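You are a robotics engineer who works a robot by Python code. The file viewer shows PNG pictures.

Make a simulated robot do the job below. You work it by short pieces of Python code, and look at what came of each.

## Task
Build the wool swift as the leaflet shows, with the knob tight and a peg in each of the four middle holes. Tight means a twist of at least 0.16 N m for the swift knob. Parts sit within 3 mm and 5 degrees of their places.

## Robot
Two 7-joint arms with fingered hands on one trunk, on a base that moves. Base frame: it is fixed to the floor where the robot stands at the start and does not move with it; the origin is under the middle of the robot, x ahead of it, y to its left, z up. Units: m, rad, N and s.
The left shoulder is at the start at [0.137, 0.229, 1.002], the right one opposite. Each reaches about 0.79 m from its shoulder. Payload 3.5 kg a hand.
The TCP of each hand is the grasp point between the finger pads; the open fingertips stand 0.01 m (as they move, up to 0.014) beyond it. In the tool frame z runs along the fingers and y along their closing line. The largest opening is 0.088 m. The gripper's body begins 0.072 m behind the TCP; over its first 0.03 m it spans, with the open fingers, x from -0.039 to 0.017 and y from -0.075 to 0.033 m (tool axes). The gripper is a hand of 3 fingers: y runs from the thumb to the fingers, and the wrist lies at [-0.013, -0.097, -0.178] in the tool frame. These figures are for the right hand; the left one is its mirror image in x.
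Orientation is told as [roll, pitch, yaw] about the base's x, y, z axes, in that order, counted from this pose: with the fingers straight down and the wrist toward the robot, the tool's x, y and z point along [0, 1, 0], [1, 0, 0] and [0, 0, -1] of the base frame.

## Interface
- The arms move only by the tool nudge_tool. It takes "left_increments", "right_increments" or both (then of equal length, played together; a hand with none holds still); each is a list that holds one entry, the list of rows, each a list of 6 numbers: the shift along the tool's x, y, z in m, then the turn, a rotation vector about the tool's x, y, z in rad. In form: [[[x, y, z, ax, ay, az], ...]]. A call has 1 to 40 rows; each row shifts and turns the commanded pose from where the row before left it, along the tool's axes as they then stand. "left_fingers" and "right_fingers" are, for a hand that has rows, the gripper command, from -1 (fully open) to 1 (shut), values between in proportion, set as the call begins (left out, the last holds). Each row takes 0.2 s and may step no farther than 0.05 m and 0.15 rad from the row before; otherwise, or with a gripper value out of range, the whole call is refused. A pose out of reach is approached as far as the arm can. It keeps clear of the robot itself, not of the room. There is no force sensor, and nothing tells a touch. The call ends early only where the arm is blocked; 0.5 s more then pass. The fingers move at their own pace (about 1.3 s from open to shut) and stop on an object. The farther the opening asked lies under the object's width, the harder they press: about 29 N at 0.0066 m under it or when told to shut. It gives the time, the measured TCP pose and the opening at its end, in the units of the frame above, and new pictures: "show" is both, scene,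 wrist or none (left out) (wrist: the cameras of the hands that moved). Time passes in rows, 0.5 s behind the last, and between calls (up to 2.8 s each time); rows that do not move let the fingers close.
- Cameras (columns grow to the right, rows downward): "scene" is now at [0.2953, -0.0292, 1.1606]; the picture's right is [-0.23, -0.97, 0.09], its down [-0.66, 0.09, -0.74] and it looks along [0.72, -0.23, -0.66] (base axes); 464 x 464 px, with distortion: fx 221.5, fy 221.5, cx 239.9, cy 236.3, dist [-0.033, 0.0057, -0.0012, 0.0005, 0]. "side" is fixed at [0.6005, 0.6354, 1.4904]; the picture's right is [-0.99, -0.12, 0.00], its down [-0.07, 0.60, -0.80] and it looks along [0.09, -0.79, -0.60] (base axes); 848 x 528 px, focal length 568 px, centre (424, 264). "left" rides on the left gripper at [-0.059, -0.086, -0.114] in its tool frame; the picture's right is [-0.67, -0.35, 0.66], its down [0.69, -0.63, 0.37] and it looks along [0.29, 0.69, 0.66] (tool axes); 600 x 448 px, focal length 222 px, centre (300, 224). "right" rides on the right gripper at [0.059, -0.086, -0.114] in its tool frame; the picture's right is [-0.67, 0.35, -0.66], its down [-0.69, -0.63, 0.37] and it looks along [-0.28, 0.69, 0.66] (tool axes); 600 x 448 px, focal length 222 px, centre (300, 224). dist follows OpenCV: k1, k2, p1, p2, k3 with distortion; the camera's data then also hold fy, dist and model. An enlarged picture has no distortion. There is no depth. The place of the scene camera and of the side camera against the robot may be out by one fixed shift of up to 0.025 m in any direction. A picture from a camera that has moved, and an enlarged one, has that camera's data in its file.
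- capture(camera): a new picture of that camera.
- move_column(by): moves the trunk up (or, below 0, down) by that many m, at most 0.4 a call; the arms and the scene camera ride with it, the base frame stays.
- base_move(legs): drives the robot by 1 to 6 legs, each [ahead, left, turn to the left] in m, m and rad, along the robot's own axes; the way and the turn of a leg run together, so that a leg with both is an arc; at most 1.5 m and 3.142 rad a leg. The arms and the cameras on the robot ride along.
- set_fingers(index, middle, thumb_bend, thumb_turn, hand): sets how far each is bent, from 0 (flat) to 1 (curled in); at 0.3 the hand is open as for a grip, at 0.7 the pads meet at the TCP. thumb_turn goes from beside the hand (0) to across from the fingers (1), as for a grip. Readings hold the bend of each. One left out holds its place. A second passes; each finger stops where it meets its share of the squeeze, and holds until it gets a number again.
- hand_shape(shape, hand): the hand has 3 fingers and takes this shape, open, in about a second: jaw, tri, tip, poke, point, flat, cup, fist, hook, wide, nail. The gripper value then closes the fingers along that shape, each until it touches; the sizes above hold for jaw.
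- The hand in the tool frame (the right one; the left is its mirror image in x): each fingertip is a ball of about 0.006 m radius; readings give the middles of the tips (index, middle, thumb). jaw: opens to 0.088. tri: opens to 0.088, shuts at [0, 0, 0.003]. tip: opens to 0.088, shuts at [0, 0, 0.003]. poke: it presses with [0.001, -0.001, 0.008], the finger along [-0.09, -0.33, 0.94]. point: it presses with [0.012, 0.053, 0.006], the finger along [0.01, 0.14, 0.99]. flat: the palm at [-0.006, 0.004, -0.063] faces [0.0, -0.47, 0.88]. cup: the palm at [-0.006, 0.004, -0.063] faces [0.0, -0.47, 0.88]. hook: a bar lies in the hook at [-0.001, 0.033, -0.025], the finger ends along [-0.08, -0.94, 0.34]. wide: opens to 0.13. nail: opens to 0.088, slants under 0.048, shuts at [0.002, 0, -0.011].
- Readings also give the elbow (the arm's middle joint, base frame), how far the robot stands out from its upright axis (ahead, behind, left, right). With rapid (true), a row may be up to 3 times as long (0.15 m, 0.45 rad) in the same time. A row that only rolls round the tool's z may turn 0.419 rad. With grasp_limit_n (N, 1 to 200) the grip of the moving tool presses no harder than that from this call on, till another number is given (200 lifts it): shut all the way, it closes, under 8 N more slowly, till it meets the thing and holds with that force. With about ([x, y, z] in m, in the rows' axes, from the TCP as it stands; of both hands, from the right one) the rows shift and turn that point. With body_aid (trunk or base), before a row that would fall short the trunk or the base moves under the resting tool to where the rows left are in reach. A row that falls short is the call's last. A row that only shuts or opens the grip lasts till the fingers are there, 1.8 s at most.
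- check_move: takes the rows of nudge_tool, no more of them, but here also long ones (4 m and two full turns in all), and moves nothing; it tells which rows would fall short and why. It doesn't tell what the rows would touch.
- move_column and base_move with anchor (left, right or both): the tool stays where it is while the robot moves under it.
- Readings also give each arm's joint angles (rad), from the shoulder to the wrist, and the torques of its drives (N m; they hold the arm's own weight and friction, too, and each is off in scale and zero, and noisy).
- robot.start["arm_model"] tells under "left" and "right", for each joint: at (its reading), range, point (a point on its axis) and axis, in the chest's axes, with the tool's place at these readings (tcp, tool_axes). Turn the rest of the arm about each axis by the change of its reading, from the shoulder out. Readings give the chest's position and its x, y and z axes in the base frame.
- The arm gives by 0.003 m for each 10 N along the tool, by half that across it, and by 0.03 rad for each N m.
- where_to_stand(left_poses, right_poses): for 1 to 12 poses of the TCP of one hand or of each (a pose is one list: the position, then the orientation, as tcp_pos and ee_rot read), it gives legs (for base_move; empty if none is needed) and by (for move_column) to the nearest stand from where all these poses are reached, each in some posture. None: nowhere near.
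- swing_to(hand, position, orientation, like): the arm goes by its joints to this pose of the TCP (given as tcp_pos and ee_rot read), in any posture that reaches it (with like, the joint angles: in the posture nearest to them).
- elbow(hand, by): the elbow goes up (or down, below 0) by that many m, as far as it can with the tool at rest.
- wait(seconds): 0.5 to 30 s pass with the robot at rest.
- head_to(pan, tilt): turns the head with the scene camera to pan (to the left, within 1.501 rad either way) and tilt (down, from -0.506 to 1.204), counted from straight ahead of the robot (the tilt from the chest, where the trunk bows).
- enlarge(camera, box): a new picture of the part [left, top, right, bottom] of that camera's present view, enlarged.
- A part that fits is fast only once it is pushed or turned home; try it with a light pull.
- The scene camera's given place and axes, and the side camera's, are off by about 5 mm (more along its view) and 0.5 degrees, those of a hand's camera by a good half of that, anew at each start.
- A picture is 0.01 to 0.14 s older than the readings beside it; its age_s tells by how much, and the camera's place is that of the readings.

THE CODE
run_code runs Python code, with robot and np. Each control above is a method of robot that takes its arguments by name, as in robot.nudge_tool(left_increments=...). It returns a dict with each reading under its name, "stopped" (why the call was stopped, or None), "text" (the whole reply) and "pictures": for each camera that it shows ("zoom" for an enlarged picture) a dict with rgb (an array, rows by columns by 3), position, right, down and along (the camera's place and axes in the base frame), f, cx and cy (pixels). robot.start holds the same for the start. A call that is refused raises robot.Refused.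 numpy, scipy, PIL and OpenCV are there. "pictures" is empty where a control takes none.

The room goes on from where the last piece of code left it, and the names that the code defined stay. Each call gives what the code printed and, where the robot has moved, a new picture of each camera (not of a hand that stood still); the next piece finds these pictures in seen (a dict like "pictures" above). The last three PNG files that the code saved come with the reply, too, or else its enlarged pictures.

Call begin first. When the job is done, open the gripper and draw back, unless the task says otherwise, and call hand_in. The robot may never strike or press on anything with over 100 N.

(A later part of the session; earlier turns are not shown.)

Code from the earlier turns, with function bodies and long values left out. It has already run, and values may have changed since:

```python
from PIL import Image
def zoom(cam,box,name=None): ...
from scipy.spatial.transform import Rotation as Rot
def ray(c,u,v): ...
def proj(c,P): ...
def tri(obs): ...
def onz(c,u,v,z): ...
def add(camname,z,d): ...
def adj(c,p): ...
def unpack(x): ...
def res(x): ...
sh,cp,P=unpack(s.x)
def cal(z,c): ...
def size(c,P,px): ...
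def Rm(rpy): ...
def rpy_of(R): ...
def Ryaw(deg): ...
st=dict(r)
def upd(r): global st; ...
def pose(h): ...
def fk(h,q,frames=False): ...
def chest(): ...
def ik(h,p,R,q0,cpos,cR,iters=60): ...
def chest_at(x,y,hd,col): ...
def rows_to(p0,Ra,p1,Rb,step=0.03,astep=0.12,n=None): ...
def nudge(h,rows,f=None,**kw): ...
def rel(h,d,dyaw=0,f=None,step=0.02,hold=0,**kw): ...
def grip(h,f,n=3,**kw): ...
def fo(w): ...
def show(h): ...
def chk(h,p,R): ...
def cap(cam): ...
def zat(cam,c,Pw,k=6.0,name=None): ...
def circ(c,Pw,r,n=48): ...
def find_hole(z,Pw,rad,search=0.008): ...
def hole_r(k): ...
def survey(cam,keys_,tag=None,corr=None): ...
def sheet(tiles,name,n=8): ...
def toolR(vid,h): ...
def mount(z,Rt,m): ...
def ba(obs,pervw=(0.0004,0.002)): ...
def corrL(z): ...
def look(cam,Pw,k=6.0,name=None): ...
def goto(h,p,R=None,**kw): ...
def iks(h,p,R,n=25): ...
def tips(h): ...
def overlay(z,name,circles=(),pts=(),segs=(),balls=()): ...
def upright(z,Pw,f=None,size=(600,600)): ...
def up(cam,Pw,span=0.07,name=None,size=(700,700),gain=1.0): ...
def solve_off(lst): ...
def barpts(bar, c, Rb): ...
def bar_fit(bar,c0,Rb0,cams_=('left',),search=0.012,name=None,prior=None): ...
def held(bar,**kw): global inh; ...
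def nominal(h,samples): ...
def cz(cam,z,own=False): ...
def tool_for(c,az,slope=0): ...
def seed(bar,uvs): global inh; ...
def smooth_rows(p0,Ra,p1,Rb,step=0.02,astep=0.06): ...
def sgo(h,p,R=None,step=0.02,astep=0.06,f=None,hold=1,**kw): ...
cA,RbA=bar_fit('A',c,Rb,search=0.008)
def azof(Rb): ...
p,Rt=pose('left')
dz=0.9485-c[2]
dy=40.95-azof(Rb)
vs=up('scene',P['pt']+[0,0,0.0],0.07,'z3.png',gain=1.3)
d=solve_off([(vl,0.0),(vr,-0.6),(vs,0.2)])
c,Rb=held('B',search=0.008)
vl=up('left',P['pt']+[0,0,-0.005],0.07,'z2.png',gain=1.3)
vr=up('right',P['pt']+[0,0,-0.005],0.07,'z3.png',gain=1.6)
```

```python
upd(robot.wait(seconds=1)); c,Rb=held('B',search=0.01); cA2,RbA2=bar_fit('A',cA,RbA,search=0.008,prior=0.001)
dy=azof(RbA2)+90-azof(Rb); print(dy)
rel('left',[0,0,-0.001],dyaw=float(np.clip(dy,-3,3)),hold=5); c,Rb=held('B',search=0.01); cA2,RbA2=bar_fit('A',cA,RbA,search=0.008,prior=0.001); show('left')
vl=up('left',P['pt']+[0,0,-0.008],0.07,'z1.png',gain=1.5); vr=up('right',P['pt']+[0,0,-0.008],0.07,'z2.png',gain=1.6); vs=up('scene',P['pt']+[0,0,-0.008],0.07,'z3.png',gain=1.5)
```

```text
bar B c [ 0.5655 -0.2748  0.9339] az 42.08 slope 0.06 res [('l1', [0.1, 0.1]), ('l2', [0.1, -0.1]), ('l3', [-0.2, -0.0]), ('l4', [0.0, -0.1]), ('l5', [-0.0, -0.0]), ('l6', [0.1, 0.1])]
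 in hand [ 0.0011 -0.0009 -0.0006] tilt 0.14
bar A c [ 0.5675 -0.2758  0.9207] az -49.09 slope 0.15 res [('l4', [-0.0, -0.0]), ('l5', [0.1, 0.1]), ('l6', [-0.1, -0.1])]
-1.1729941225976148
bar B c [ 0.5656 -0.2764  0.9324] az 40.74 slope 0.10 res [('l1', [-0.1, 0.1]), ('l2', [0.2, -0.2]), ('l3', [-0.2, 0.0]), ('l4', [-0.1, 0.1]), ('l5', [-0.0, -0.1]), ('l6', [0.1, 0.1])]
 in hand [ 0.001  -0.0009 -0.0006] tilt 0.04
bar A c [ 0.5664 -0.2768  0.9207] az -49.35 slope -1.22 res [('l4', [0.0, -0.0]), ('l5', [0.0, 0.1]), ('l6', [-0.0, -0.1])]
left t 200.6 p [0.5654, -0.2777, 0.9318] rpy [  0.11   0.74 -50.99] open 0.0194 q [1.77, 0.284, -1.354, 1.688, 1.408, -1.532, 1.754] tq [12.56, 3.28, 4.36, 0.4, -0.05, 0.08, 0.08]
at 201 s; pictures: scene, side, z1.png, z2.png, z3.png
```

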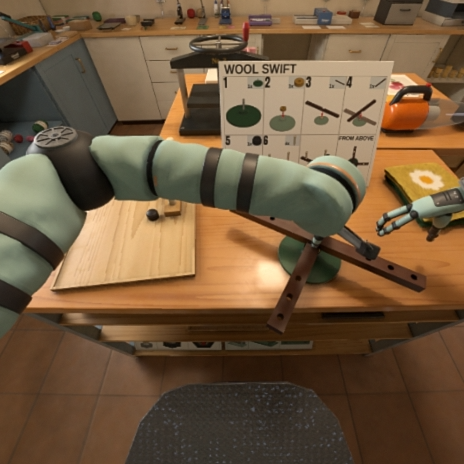

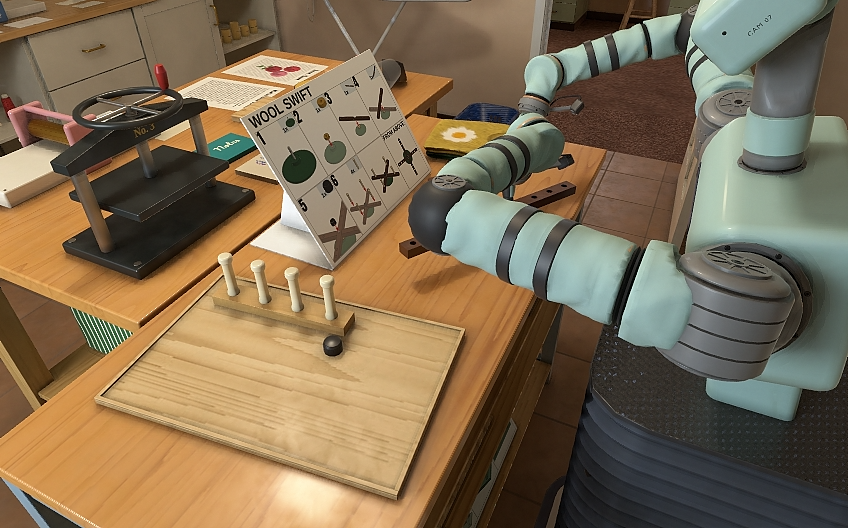

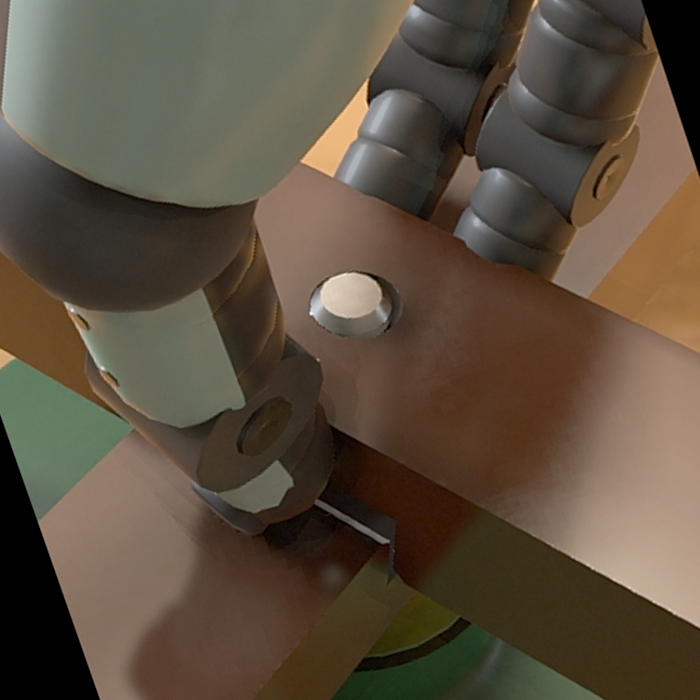

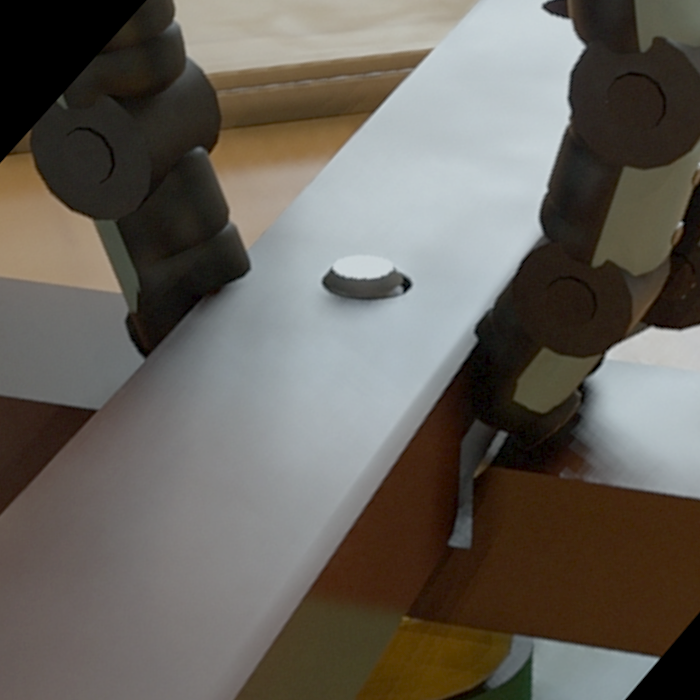

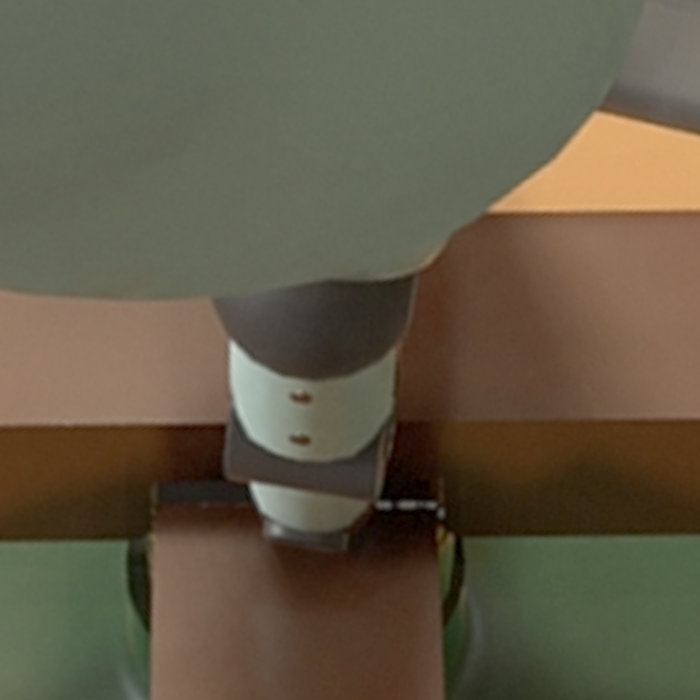

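```python
rel('left',[0,0,0.0006],hold=1)
grip('left',1,n=8,grasp_limit_n=1); c,Rb=held('B',search=0.01); show('left')
grip('left',fo(0.036),n=4); show('left')
vr=up('right',P['pt']+[0,0,-0.012],0.07,'z1.png',gain=1.6)
rel('left',[0,0,0.04],step=0.008,hold=2)
cB,RbB=bar_fit('B',np.r_[c[:2],0.921],Rb,search=0.01); cA2,RbA2=bar_fit('A',cA,RbA,search=0.008,prior=0.001)
vl=up('left',P['pt']+[0,0,-0.012],0.07,'z2.png',gain=1.5); vr=up('right',P['pt']+[0,0,-0.012],0.07,'z3.png',gain=1.6)
```

```text
bar B c [ 0.5649 -0.2754  0.932 ] az 38.54 slope -1.65 res [('l1', [0.0, -0.0]), ('l2', [-0.0, 0.1]), ('l3', [-0.0, -0.1]), ('l4', [0.0, 0.0]), ('l5', [-0.1, -0.1]), ('l6', [0.0, 0.1])]
 in hand [ 0.0011 -0.0021  0.0002] tilt 1.76
left t 202.8 p [0.5654, -0.2777, 0.9322] rpy [  0.11   0.74 -50.99] open 0.0229 q [1.772, 0.286, -1.353, 1.688, 1.41, -1.532, 1.754] tq [12.69, 4.33, 4.25, 0.05, -0.13, -0.1, 0.06]
left t 204.7 p [0.5655, -0.2777, 0.9323] rpy [  0.11   0.74 -50.99] open 0.0354 q [1.772, 0.286, -1.353, 1.688, 1.408, -1.532, 1.754] tq [12.1, 3.94, 4.19, 0.17, 0.01, -0.02, 0.04]
bar B c [ 0.5668 -0.2771  0.9272] az 39.62 slope -0.61 res [('l1', [0.1, 0.0]), ('l2', [-0.1, 0.1]), ('l3', [-0.0, -0.1]), ('l4', [-0.1, 0.0]), ('l5', [0.0, -0.1]), ('l6', [0.1, 0.1])]
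bar A c [ 0.5672 -0.2774  0.9207] az -49.71 slope 0.15 res [('l4', [-0.0, 0.0]), ('l5', [0.0, -0.0]), ('l6', [-0.0, 0.0])]
at 206 s; pictures: scene, left, side, z1.png, z2.png, z3.png
```

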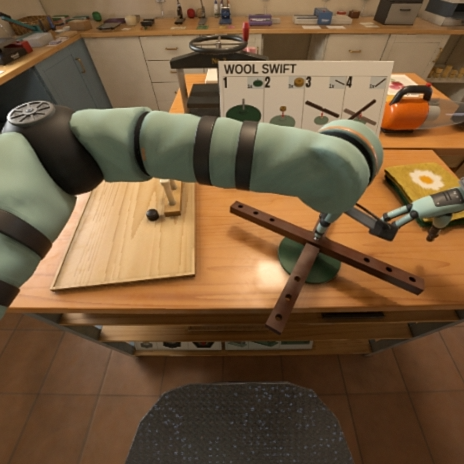

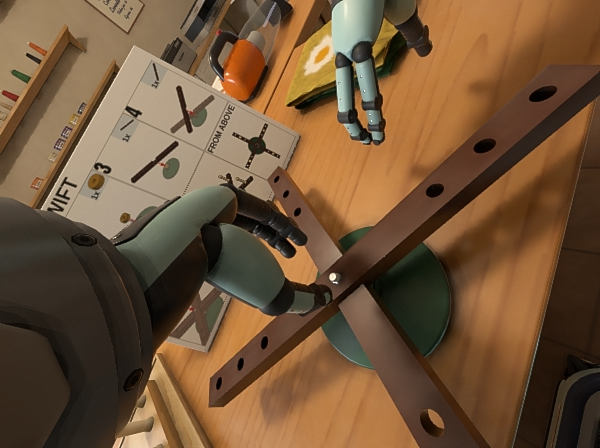

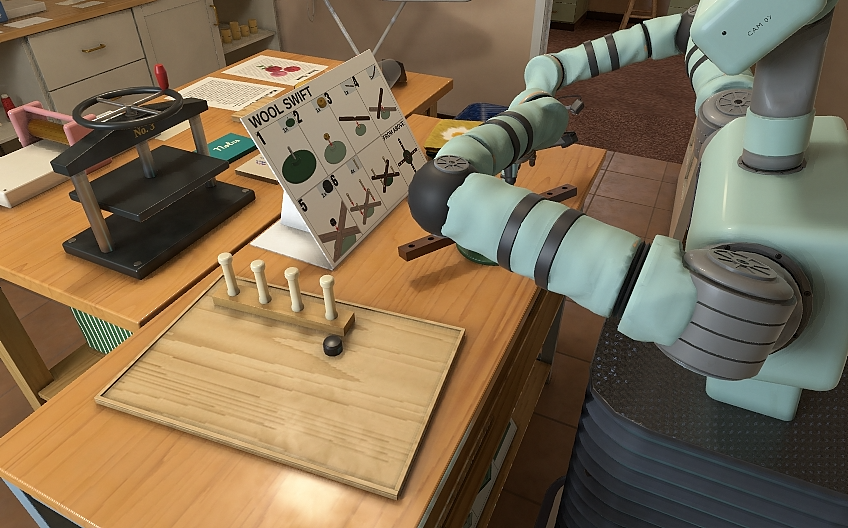

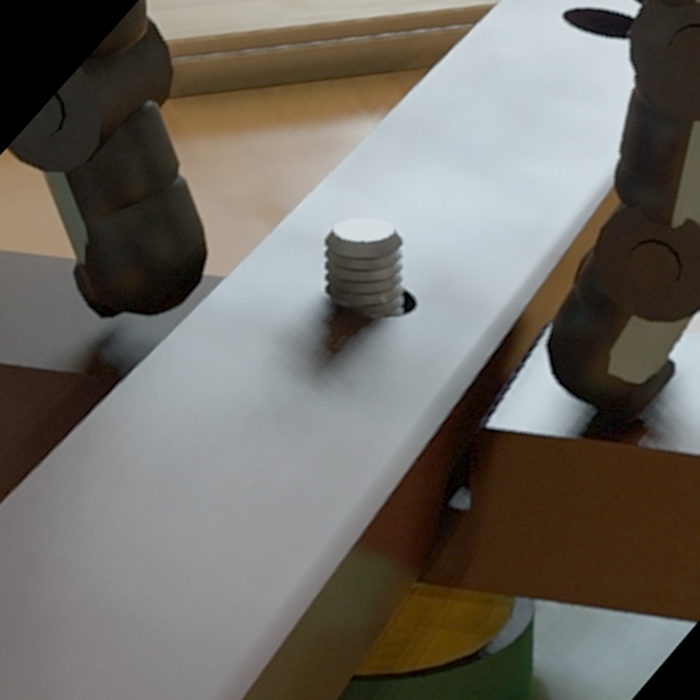

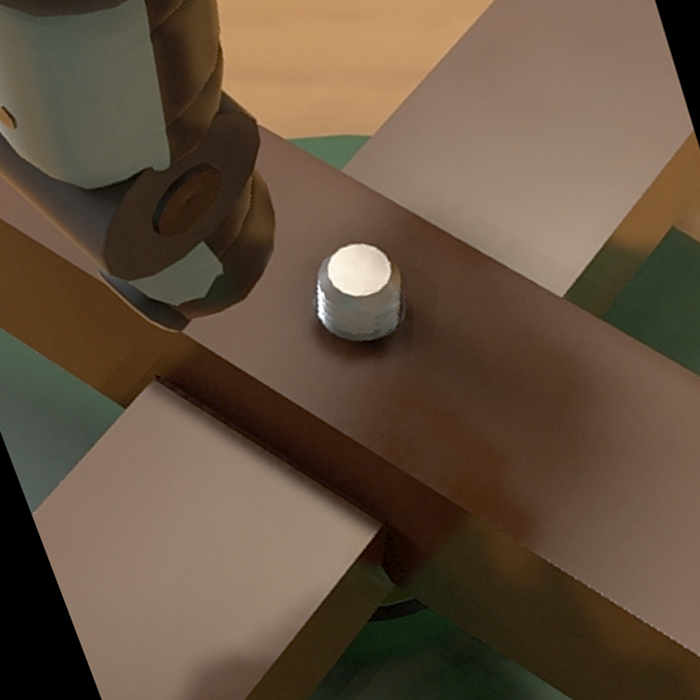

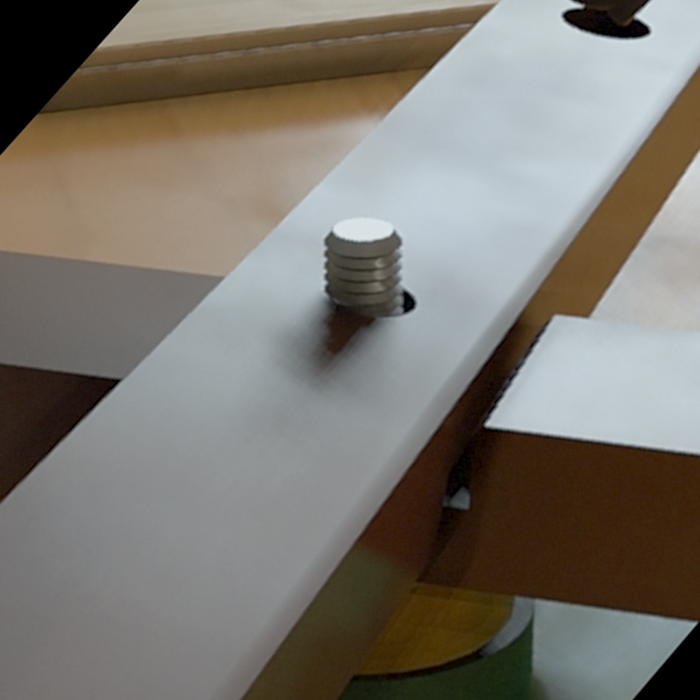

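```python
Rp=Ryaw(azof(RbB)-180)
g=P['pt']-Rp[:,0]*0.002
sgo('left',[g[0],g[1],0.975],Rp,step=0.02,astep=0.12,f=fo(0.018),grasp_limit_n=30)
sgo('left',[g[0],g[1],0.943],Rp,step=0.008,hold=2); show('left'); print(st['left_fingertips'])
vl=up('left',P['pt']+[0,0,-0.005],0.08,'z1.png',gain=1.5); vr=up('right',P['pt']+[0,0,-0.005],0.08,'z2.png',gain=1.6)
```

```text
left t 213.0 p [0.5631, -0.2729, 0.9422] rpy [  -0.06   -0.29 -140.26] open 0.0178 q [1.555, 0.183, -0.977, 1.211, 2.222, -1.616, -0.396] tq [15.5, 2.56, 3.97, 1.71, 0.2, 0.11, 0.13]
[[-0.0049, 0.0146, 0.0027], [0.0096, 0.015, 0.0028], [-0.0008, -0.0151, 0.0029]]
at 213 s; pictures: scene, left, side, z1.png, z2.png
```

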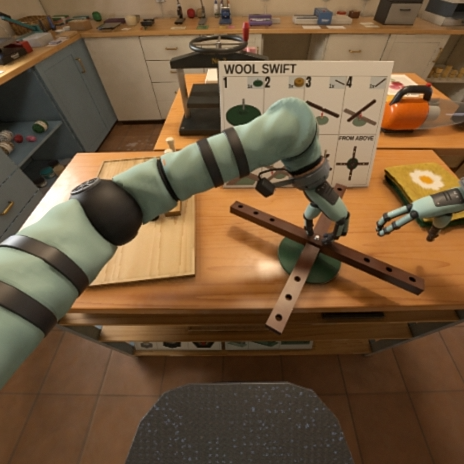

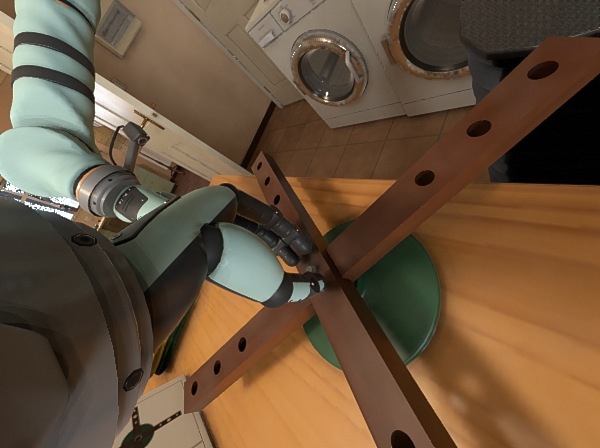

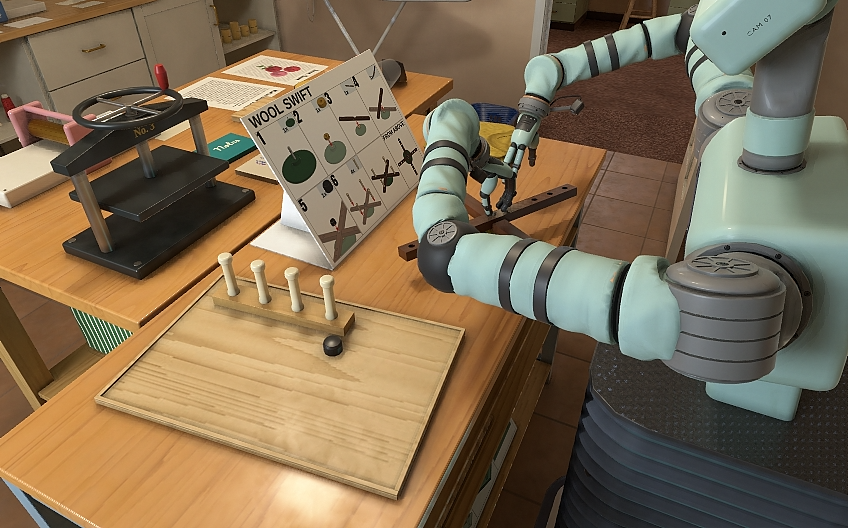

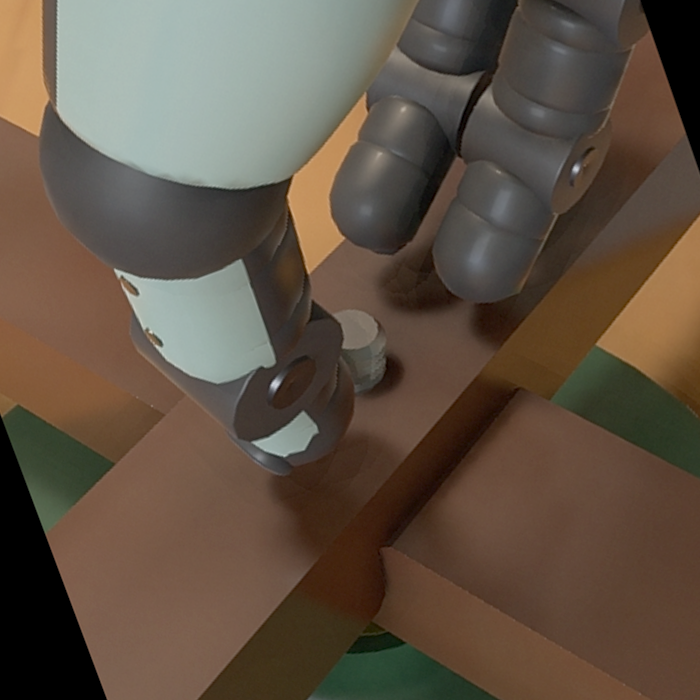

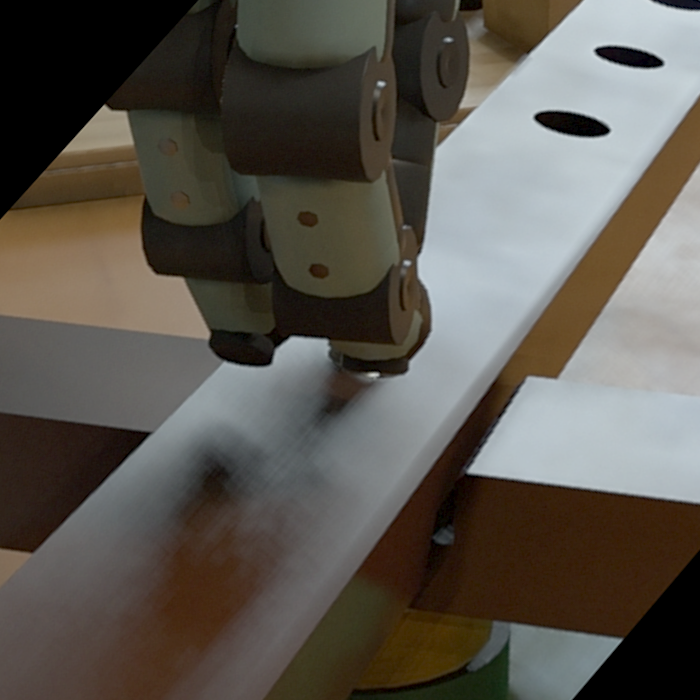

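```python
def wrench(h,t0,t1=None,full=False):
    t1=np.array(st[h+'_joint torques']) if t1 is None else t1
    pp,RR,pts,axs=fk(h,st[h+'_joint angles'],True); cpos,cR=chest()
    J=np.vstack([cR@np.cross(axs,pp-pts).T,cR@axs.T]); w=1/np.array([0.4,0.4,0.25,0.25,0.06,0.06,0.05])
    A=(J if full else J[:3]).T*w[:,None]
    return -np.linalg.lstsq(A,(t1-np.array(t0))*w,rcond=None)[0]
def tq(h,n=1):
    out=[st[h+'_joint torques']]
    for i in range(n-1): upd(robot.wait(seconds=0.5)); out.append(st[h+'_joint torques'])
    return np.mean(out,0)
rel('left',Rp[:,0]*0.001+[0,0,-0.002],hold=1); t0=tq('left',3)
for i in range(6):
    rel('left',[0,0,-0.002],step=0.001,hold=1); f_=wrench('left',t0); print(pose('left')[0],f_.round(1),np.array(st['left_fingertips']).round(4).tolist())
    if f_[2]>18: break
vl=up('left',P['pt']+[0,0,-0.01],0.08,'z1.png',gain=1.5); vr=up('right',P['pt']+[0,0,-0.01],0.08,'z2.png',gain=1.6)
```

```text
[ 0.5636 -0.2736  0.9387] [0.6 0.3 1.2] [[-0.0049, 0.0146, 0.0027], [0.0096, 0.015, 0.0028], [-0.0008, -0.0151, 0.0029]]
[ 0.5637 -0.2743  0.9365] [ 0.4 -0.1  0.3] [[-0.0049, 0.0146, 0.0027], [0.0096, 0.015, 0.0028], [-0.0008, -0.0151, 0.0029]]
[ 0.564  -0.2729  0.9347] [-0.1 -0.4 -0.4] [[-0.0049, 0.0146, 0.0027], [0.0096, 0.015, 0.0028], [-0.0008, -0.0151, 0.0029]]
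[ 0.5632 -0.2733  0.931 ] [ 0.2  0.2 -0. ] [[-0.0049, 0.0146, 0.0027], [0.0096, 0.015, 0.0028], [-0.0008, -0.0151, 0.0029]]
[ 0.5629 -0.2731  0.9305] [ 0.9 -0.   4.5] [[-0.0049, 0.0146, 0.0027], [0.0096, 0.015, 0.0028], [-0.0003, -0.015, 0.002]]
[ 0.5632 -0.2736  0.9305] [0.7 0.5 9.8] [[-0.0051, 0.0134, 0.0034], [0.0096, 0.015, 0.0028], [-0.0004, -0.0158, 0.0025]]
at 220 s; pictures: scene, left, side, z1.png, z2.png
```

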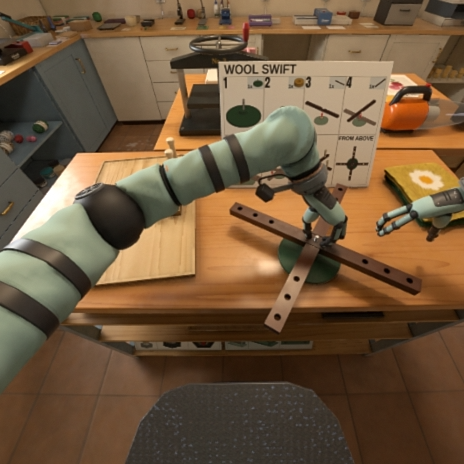

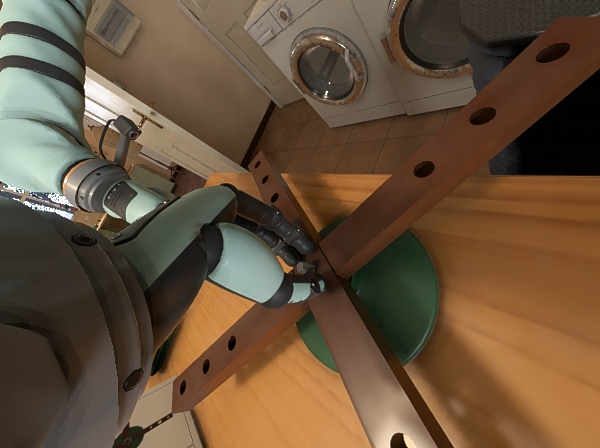

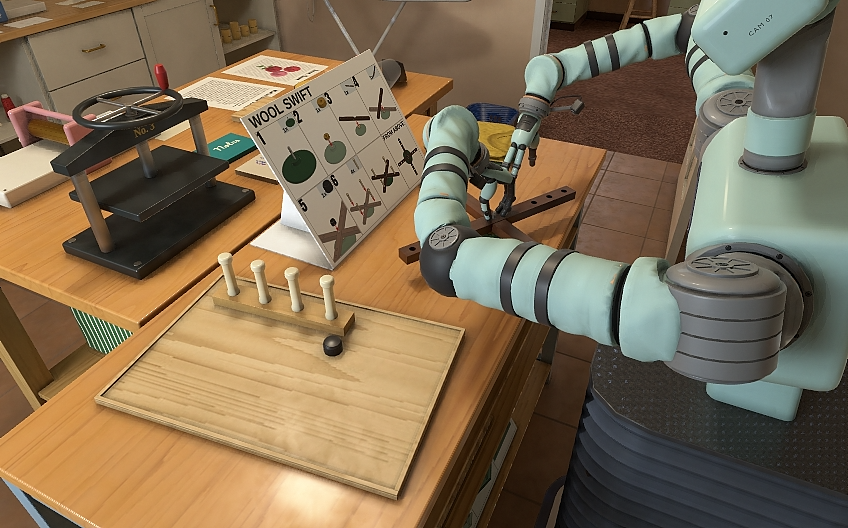

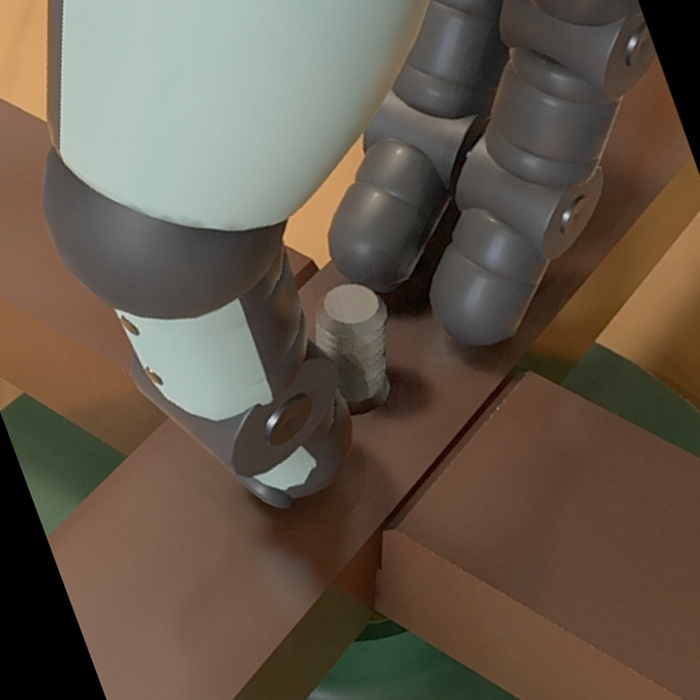

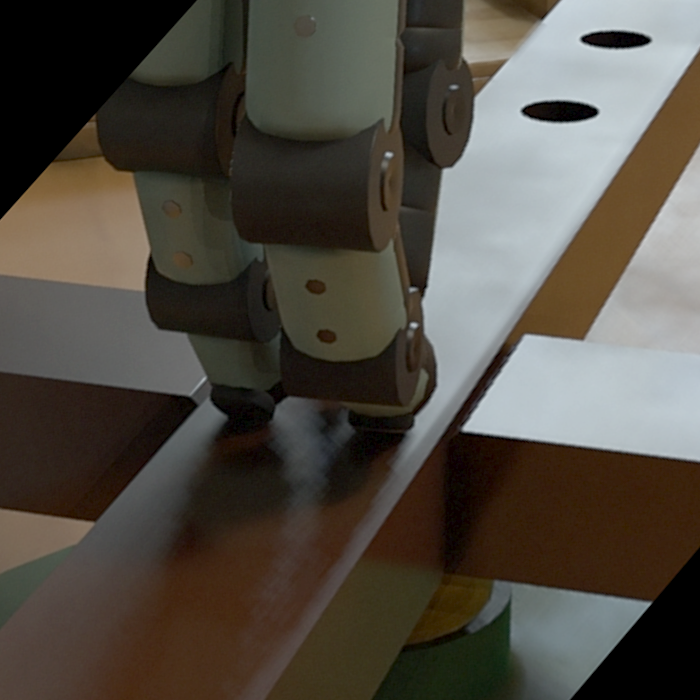

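```python
rel('left',[0,0,0.012],step=0.003); rel('left',[0,0,0.06],step=0.015,hold=2); show('left')
cB,RbB=bar_fit('B',np.r_[P['pt'][:2],0.921],RbB,search=0.012); cA,RbA=bar_fit('A',np.r_[P['pt'][:2],0.921],Rot.from_euler('z',-51,degrees=True).as_matrix(),search=0.012)
vl=up('left',P['pt']+[0,0,-0.012],0.08,'z1.png',gain=1.5); vr=up('right',P['pt']+[0,0,-0.012],0.08,'z2.png',gain=1.6)
```

```text
left t 222.8 p [0.5622, -0.2744, 1.0004] rpy [   0.     -0.17 -140.37] open 0.0187 q [1.665, 0.202, -0.937, 1.196, 2.327, -1.688, -0.323] tq [14.64, 3.76, 4.36, 1.39, 0.16, 0.13, 0.12]
bar B c [ 0.5644 -0.2754  0.9211] az 40.27 slope -0.41 res [('l1', [0.0, -0.0]), ('l2', [-0.1, 0.1]), ('l3', [0.0, -0.0])]
bar A c [ 0.5644 -0.2749  0.9222] az -50.37 slope 0.06 res [('l1', [0.1, 0.1]), ('l2', [-0.2, -0.1]), ('l4', [0.2, 0.1]), ('l5', [0.0, -0.1]), ('l6', [-0.1, -0.0])]
at 223 s; pictures: scene, left, side, z1.png, z2.png
```

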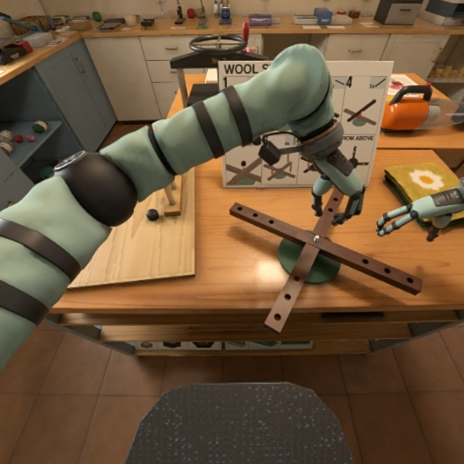

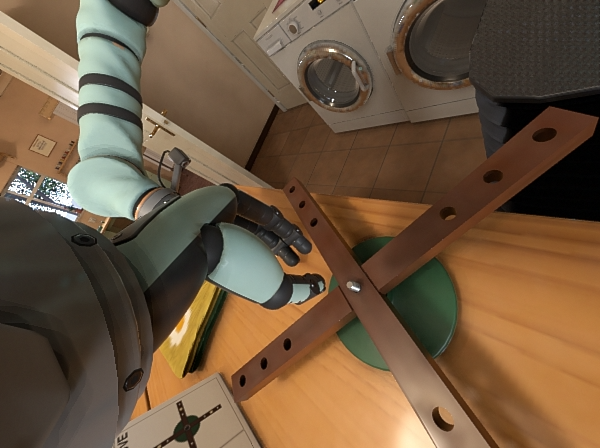

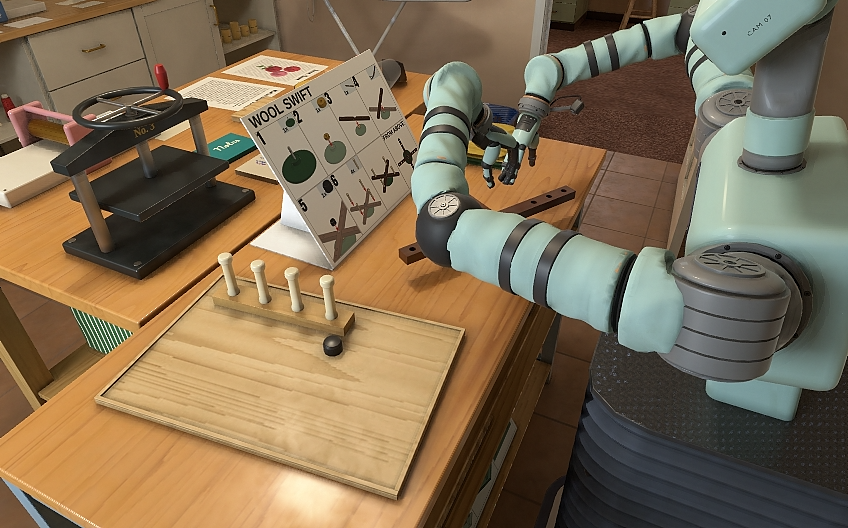

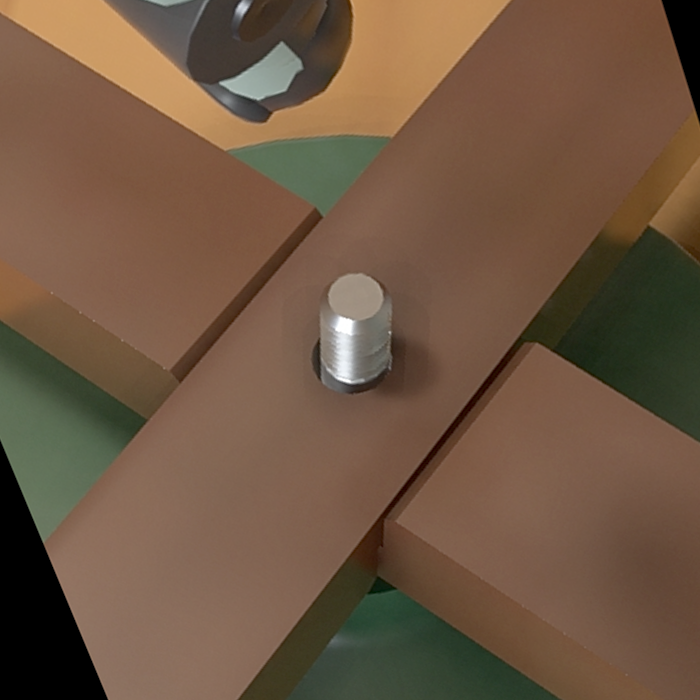

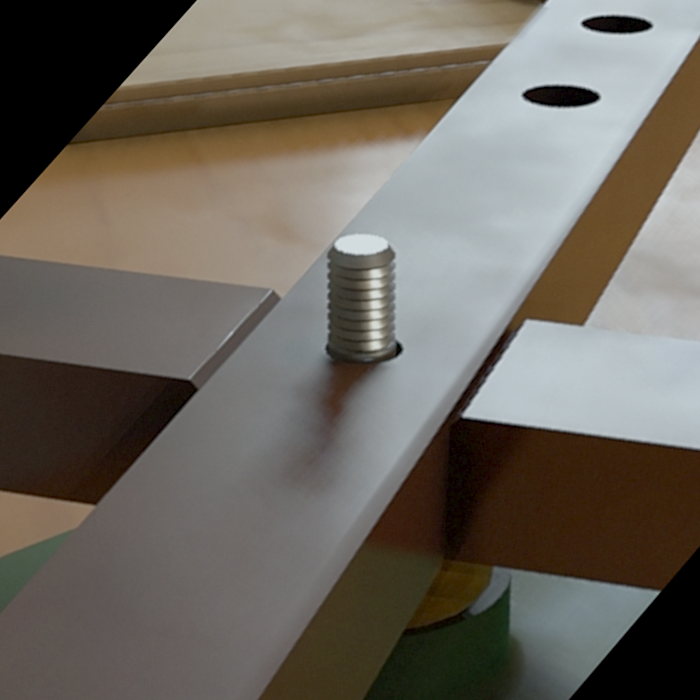

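```python
sgo('left',[0.62,-0.17,1.04],Ryaw(-100),step=0.035,astep=0.12,f=fo(0.046))
sgo('left',[0.80,0.10,1.02],Ryaw(-70),step=0.035,astep=0.12,hold=2)
k1=up('left',P['K']-[0,0,0.008],0.06,gain=1.5); pg1=[up('left',P['P%d'%i]-[0,0,0.035],0.11,size=(440,440)) for i in (1,2,3,4)]
sgo('left',[0.80,0.06,1.0],Ryaw(-12),step=0.035,astep=0.12,hold=2)
k2=up('left',P['K']-[0,0,0.008],0.06,gain=1.5); pg2=[up('left',P['P%d'%i]-[0,0,0.035],0.11,size=(440,440)) for i in (1,2,3,4)]
Image.fromarray(np.hstack([k1['rgb'],k2['rgb']])).save('z1.png')
Image.fromarray(np.hstack([v['rgb'] for v in pg1])).save('z2.png')
Image.fromarray(np.hstack([v['rgb'] for v in pg2])).save('z3.png')
```

```text
at 232 s; pictures: scene, left, side, z1.png, z2.png, z3.png
```

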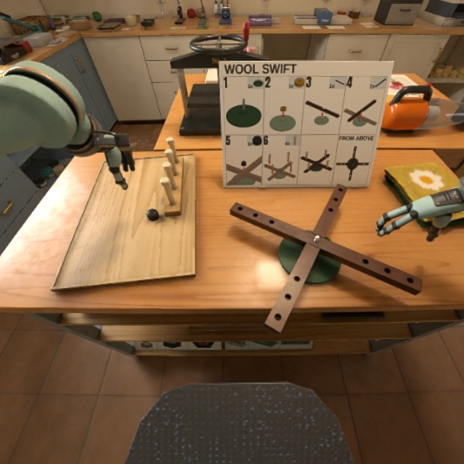

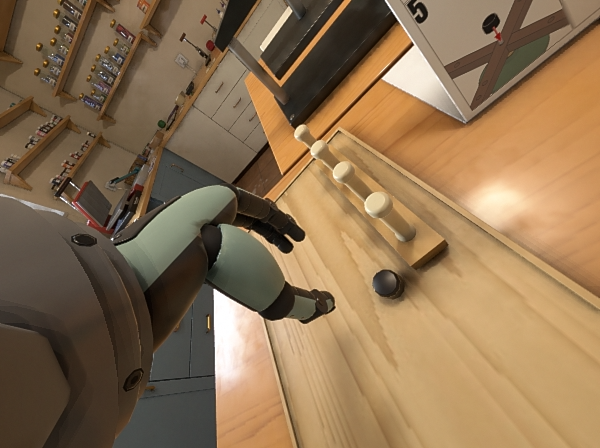

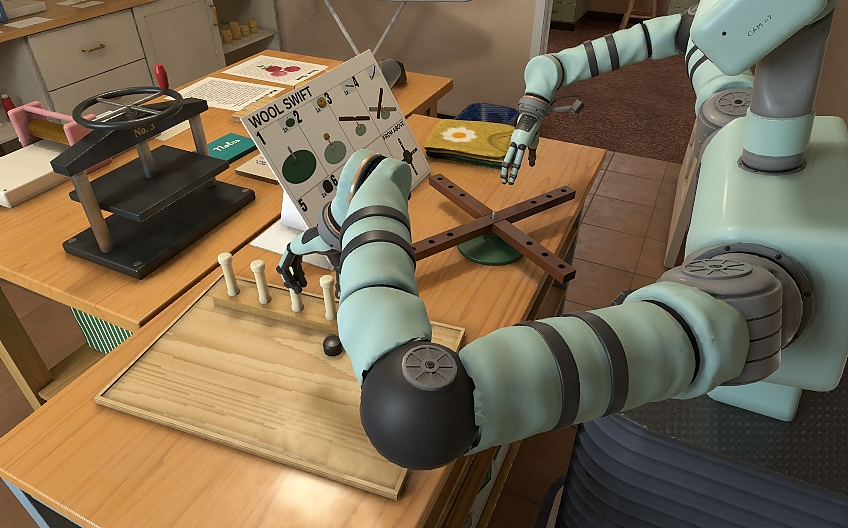

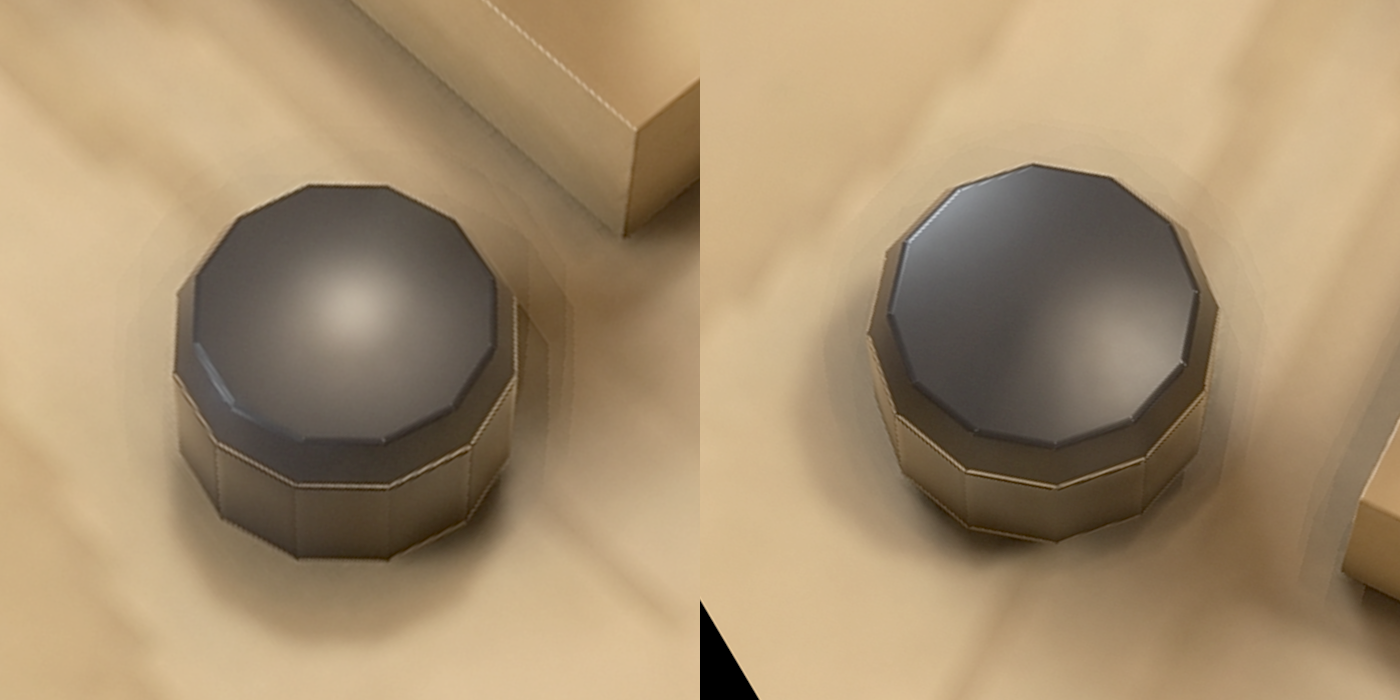

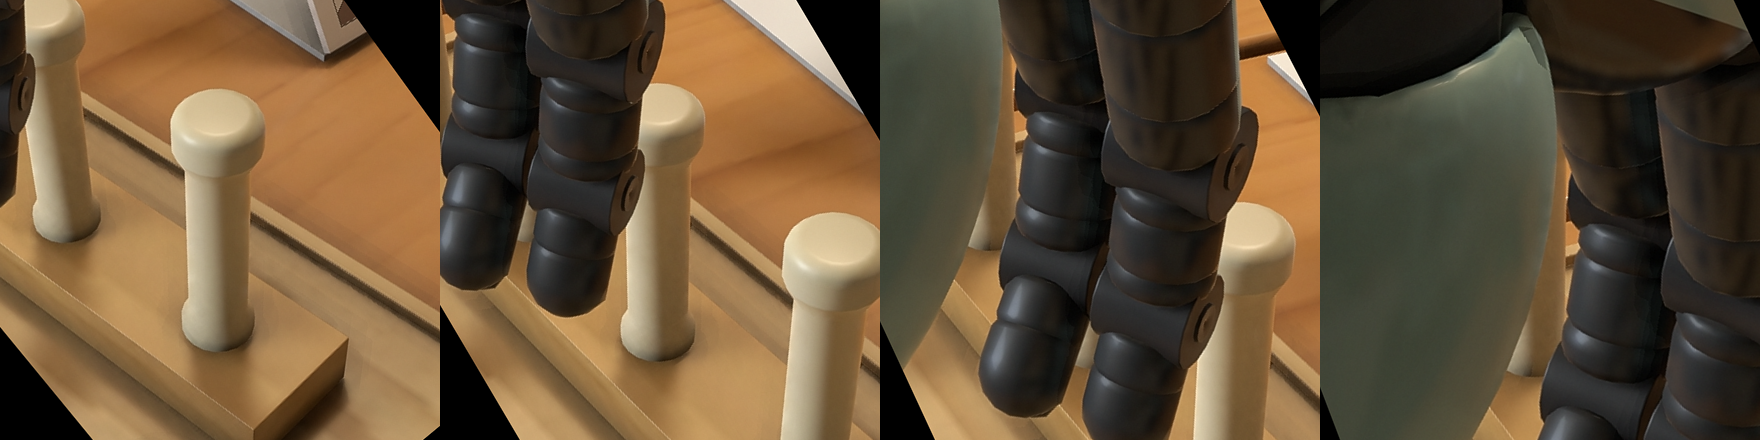

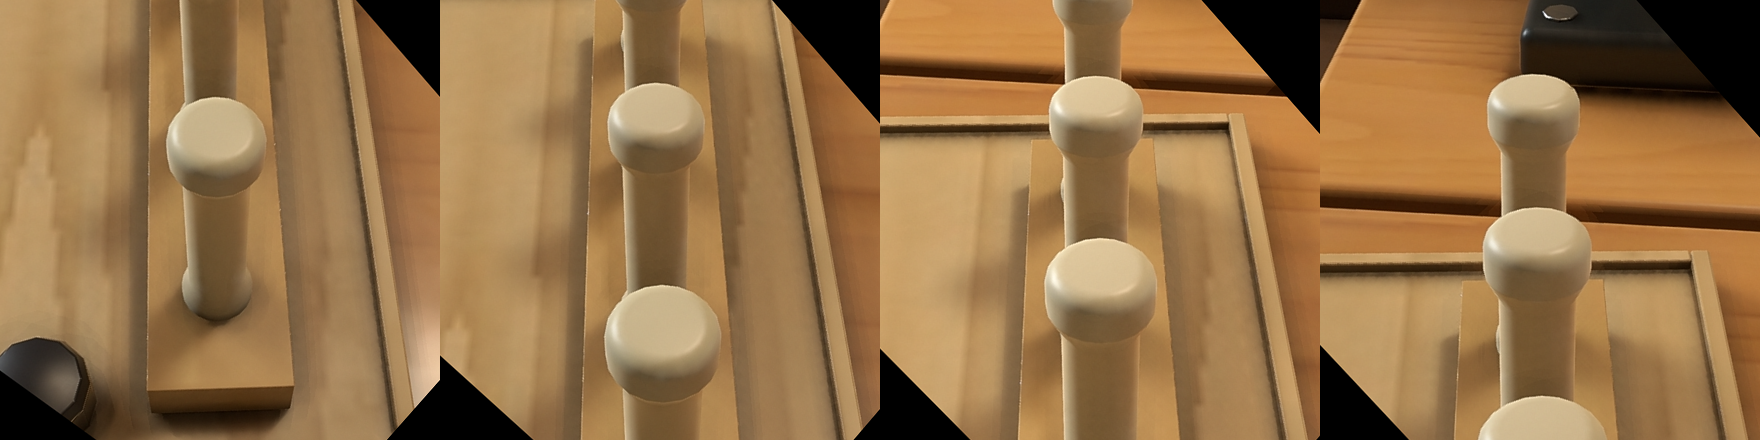

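```python
Kt,e=tri([(k1,346,311),(k2,343,303)]); print(Kt,e,P['K'])
print('edge',tri([(k1,176,375),(k2,1,1)])[1] if False else '')
# heights from view 1: front vertices top, shoulder, bottom
def zof(v,u,vv,xy):
    o,d=ray(v,u,vv); t=((np.array(xy)-o[:2])@d[:2])/(d[:2]@d[:2]); return (o+t*d)[2]
h=(Kt-k1['position'])[:2]; h/=np.linalg.norm(h)
print('shoulder',zof(k1,344,487,Kt[:2]-h*0.0145),'bottom',zof(k1,344,560,Kt[:2]-h*0.0145))
p1,e=tri([(pg1[0],217,116),(pg2[0],216,132)]); print('P1',p1,e,P['P1'])
for i,uv in enumerate([(216,132),(216,112),(216,101),(213,96)]): print(onz(pg2[i],*uv,p1[2]),P['P%d'%(i+1)])
print('peg foot',zof(pg1[0],218,351,p1[:2]-0.009*(p1-pg1[0]['position'])[:2]/np.linalg.norm((p1-pg1[0]['position'])[:2])))
RK=Ryaw(-12); g=Kt-RK[:,0]*0.0016+RK[:,1]*0.0008
sgo('left',[g[0],g[1],0.91],RK,step=0.015,hold=2); show('left')
z=look('left',Kt,3.5); overlay(z,'z1.png',circles=[(Kt,0.013)],balls=tips('left'))
z=look('scene',Kt,6,'z2.png')
```

```text
[0.7976 0.0442 0.8848] [0.0004 0.0004] [0.7975 0.0434 0.8846]
edge 
shoulder 0.8801657897736179 bottom 0.8665442123293978
P1 [ 0.813  -0.0109  0.9596] [0.0005 0.0005] [ 0.8123 -0.0116  0.9595]
[ 0.8136 -0.011   0.9596] [ 0.8123 -0.0116  0.9595]
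[ 0.872  -0.0235  0.9596] [ 0.8714 -0.0243  0.959 ]
[ 0.9302 -0.0359  0.9596] [ 0.9293 -0.0367  0.9595]
[ 0.9887 -0.0483  0.9596] [ 0.9887 -0.05    0.9594]
peg foot 0.8829480466587181
left t 234.6 p [0.7986, 0.0425, 0.9107] rpy [ -0.06   0.06 -11.86] open 0.045 q [1.299, 1.164, -1.117, 1.967, 1.326, -1.552, 1.754] tq [12.38, 6.16, 4.97, 0.32, -0.3, -0.07, 0.13]
at 235 s; pictures: scene, left, side, z1.png, z2.png
```

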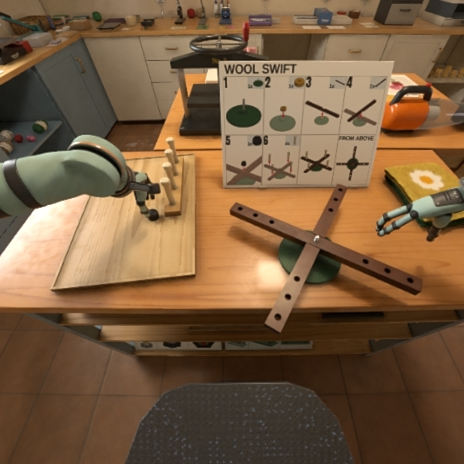

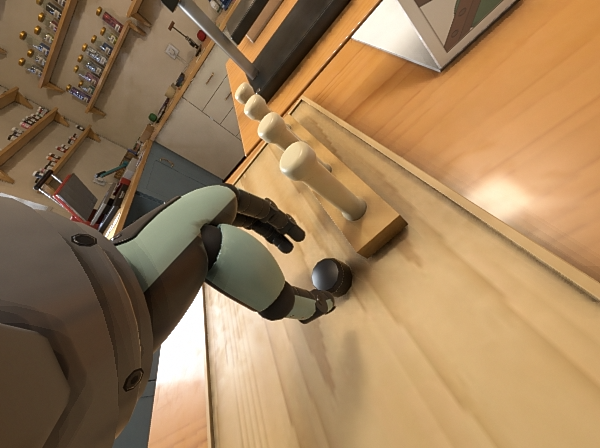

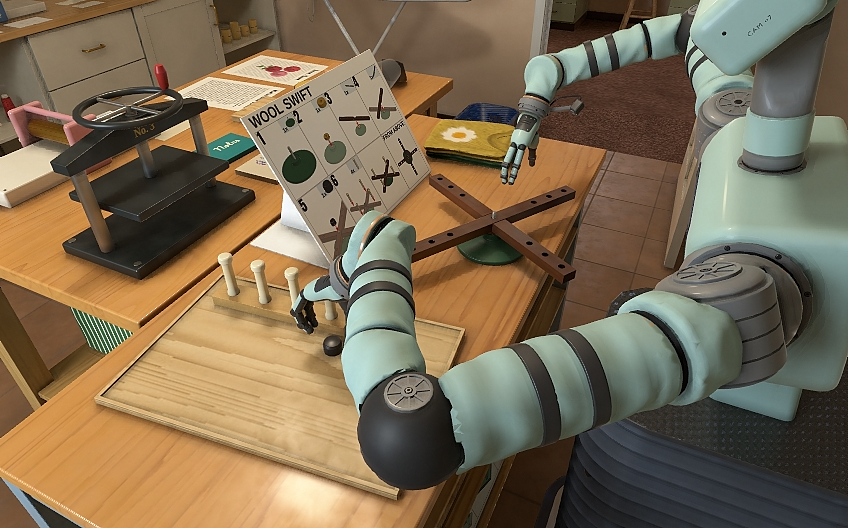

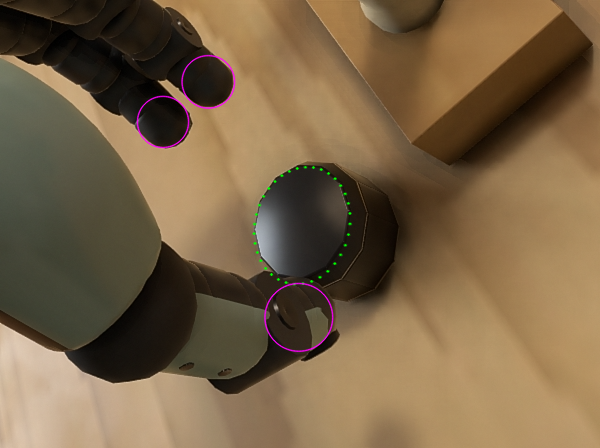

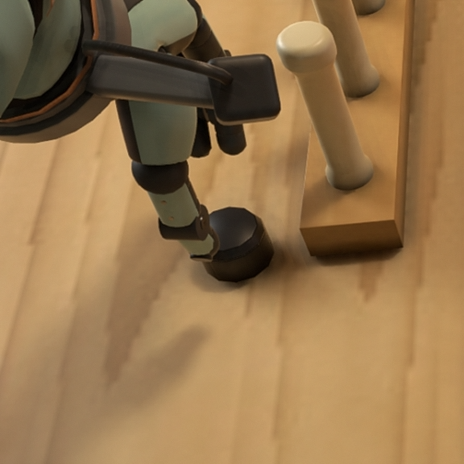

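```python
p,_=pose('left')
rel('left',[0,0,0.888-p[2]],step=0.006,hold=1); t0=tq('left',2); p,_=pose('left')
rel('left',[0,0,0.8800-p[2]],step=0.002,hold=2); show('left'); print(wrench('left',t0))
grip('left',1,n=6,grasp_limit_n=15); show('left'); print(st['left_fingertips'],wrench('left',t0))
p,_=pose('left'); sgo('left',p+[0,0,0.03],step=0.006); show('left'); print(st['left_fingertips'])
v=up('left',pose('left')[0]-[0,0,0.003],0.07,'z1.png',gain=1.5)
v=up('scene',pose('left')[0]-[0,0,0.003],0.09,'z2.png',gain=1.5)
```

```text
left t 237.6 p [0.7992, 0.0427, 0.8806] rpy [ -0.06   0.06 -11.86] open 0.045 q [1.248, 1.133, -1.15, 1.941, 1.232, -1.494, 1.756] tq [12.38, 5.64, 4.95, 0.91, -0.31, -0.07, 0.13]
[0.0143 0.0004 0.1862]
left t 240.1 p [0.7991, 0.0426, 0.8807] rpy [ -0.06   0.06 -11.86] open 0.0205 q [1.248, 1.133, -1.15, 1.943, 1.234, -1.494, 1.758] tq [12.4, 6.57, 4.75, 1.1, -0.22, -0.08, 0.07]
[[-0.0059, 0.0152, 0.0036], [0.0089, 0.0156, 0.0033], [-0.0001, -0.019, 0.0016]] [ 0.9391 -0.7383 -0.3422]
left t 242.2 p [0.7983, 0.0421, 0.9116] rpy [ -0.06   0.06 -11.86] open 0.02 q [1.3, 1.162, -1.127, 1.963, 1.323, -1.543, 1.754] tq [12.34, 6.52, 4.96, 0.19, -0.31, -0.04, 0.12]
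[[-0.0045, 0.0153, 0.0034], [0.0094, 0.0163, 0.0026], [-0.0001, -0.019, 0.0016]]
at 242 s; pictures: scene, left, side, z1.png, z2.png
```

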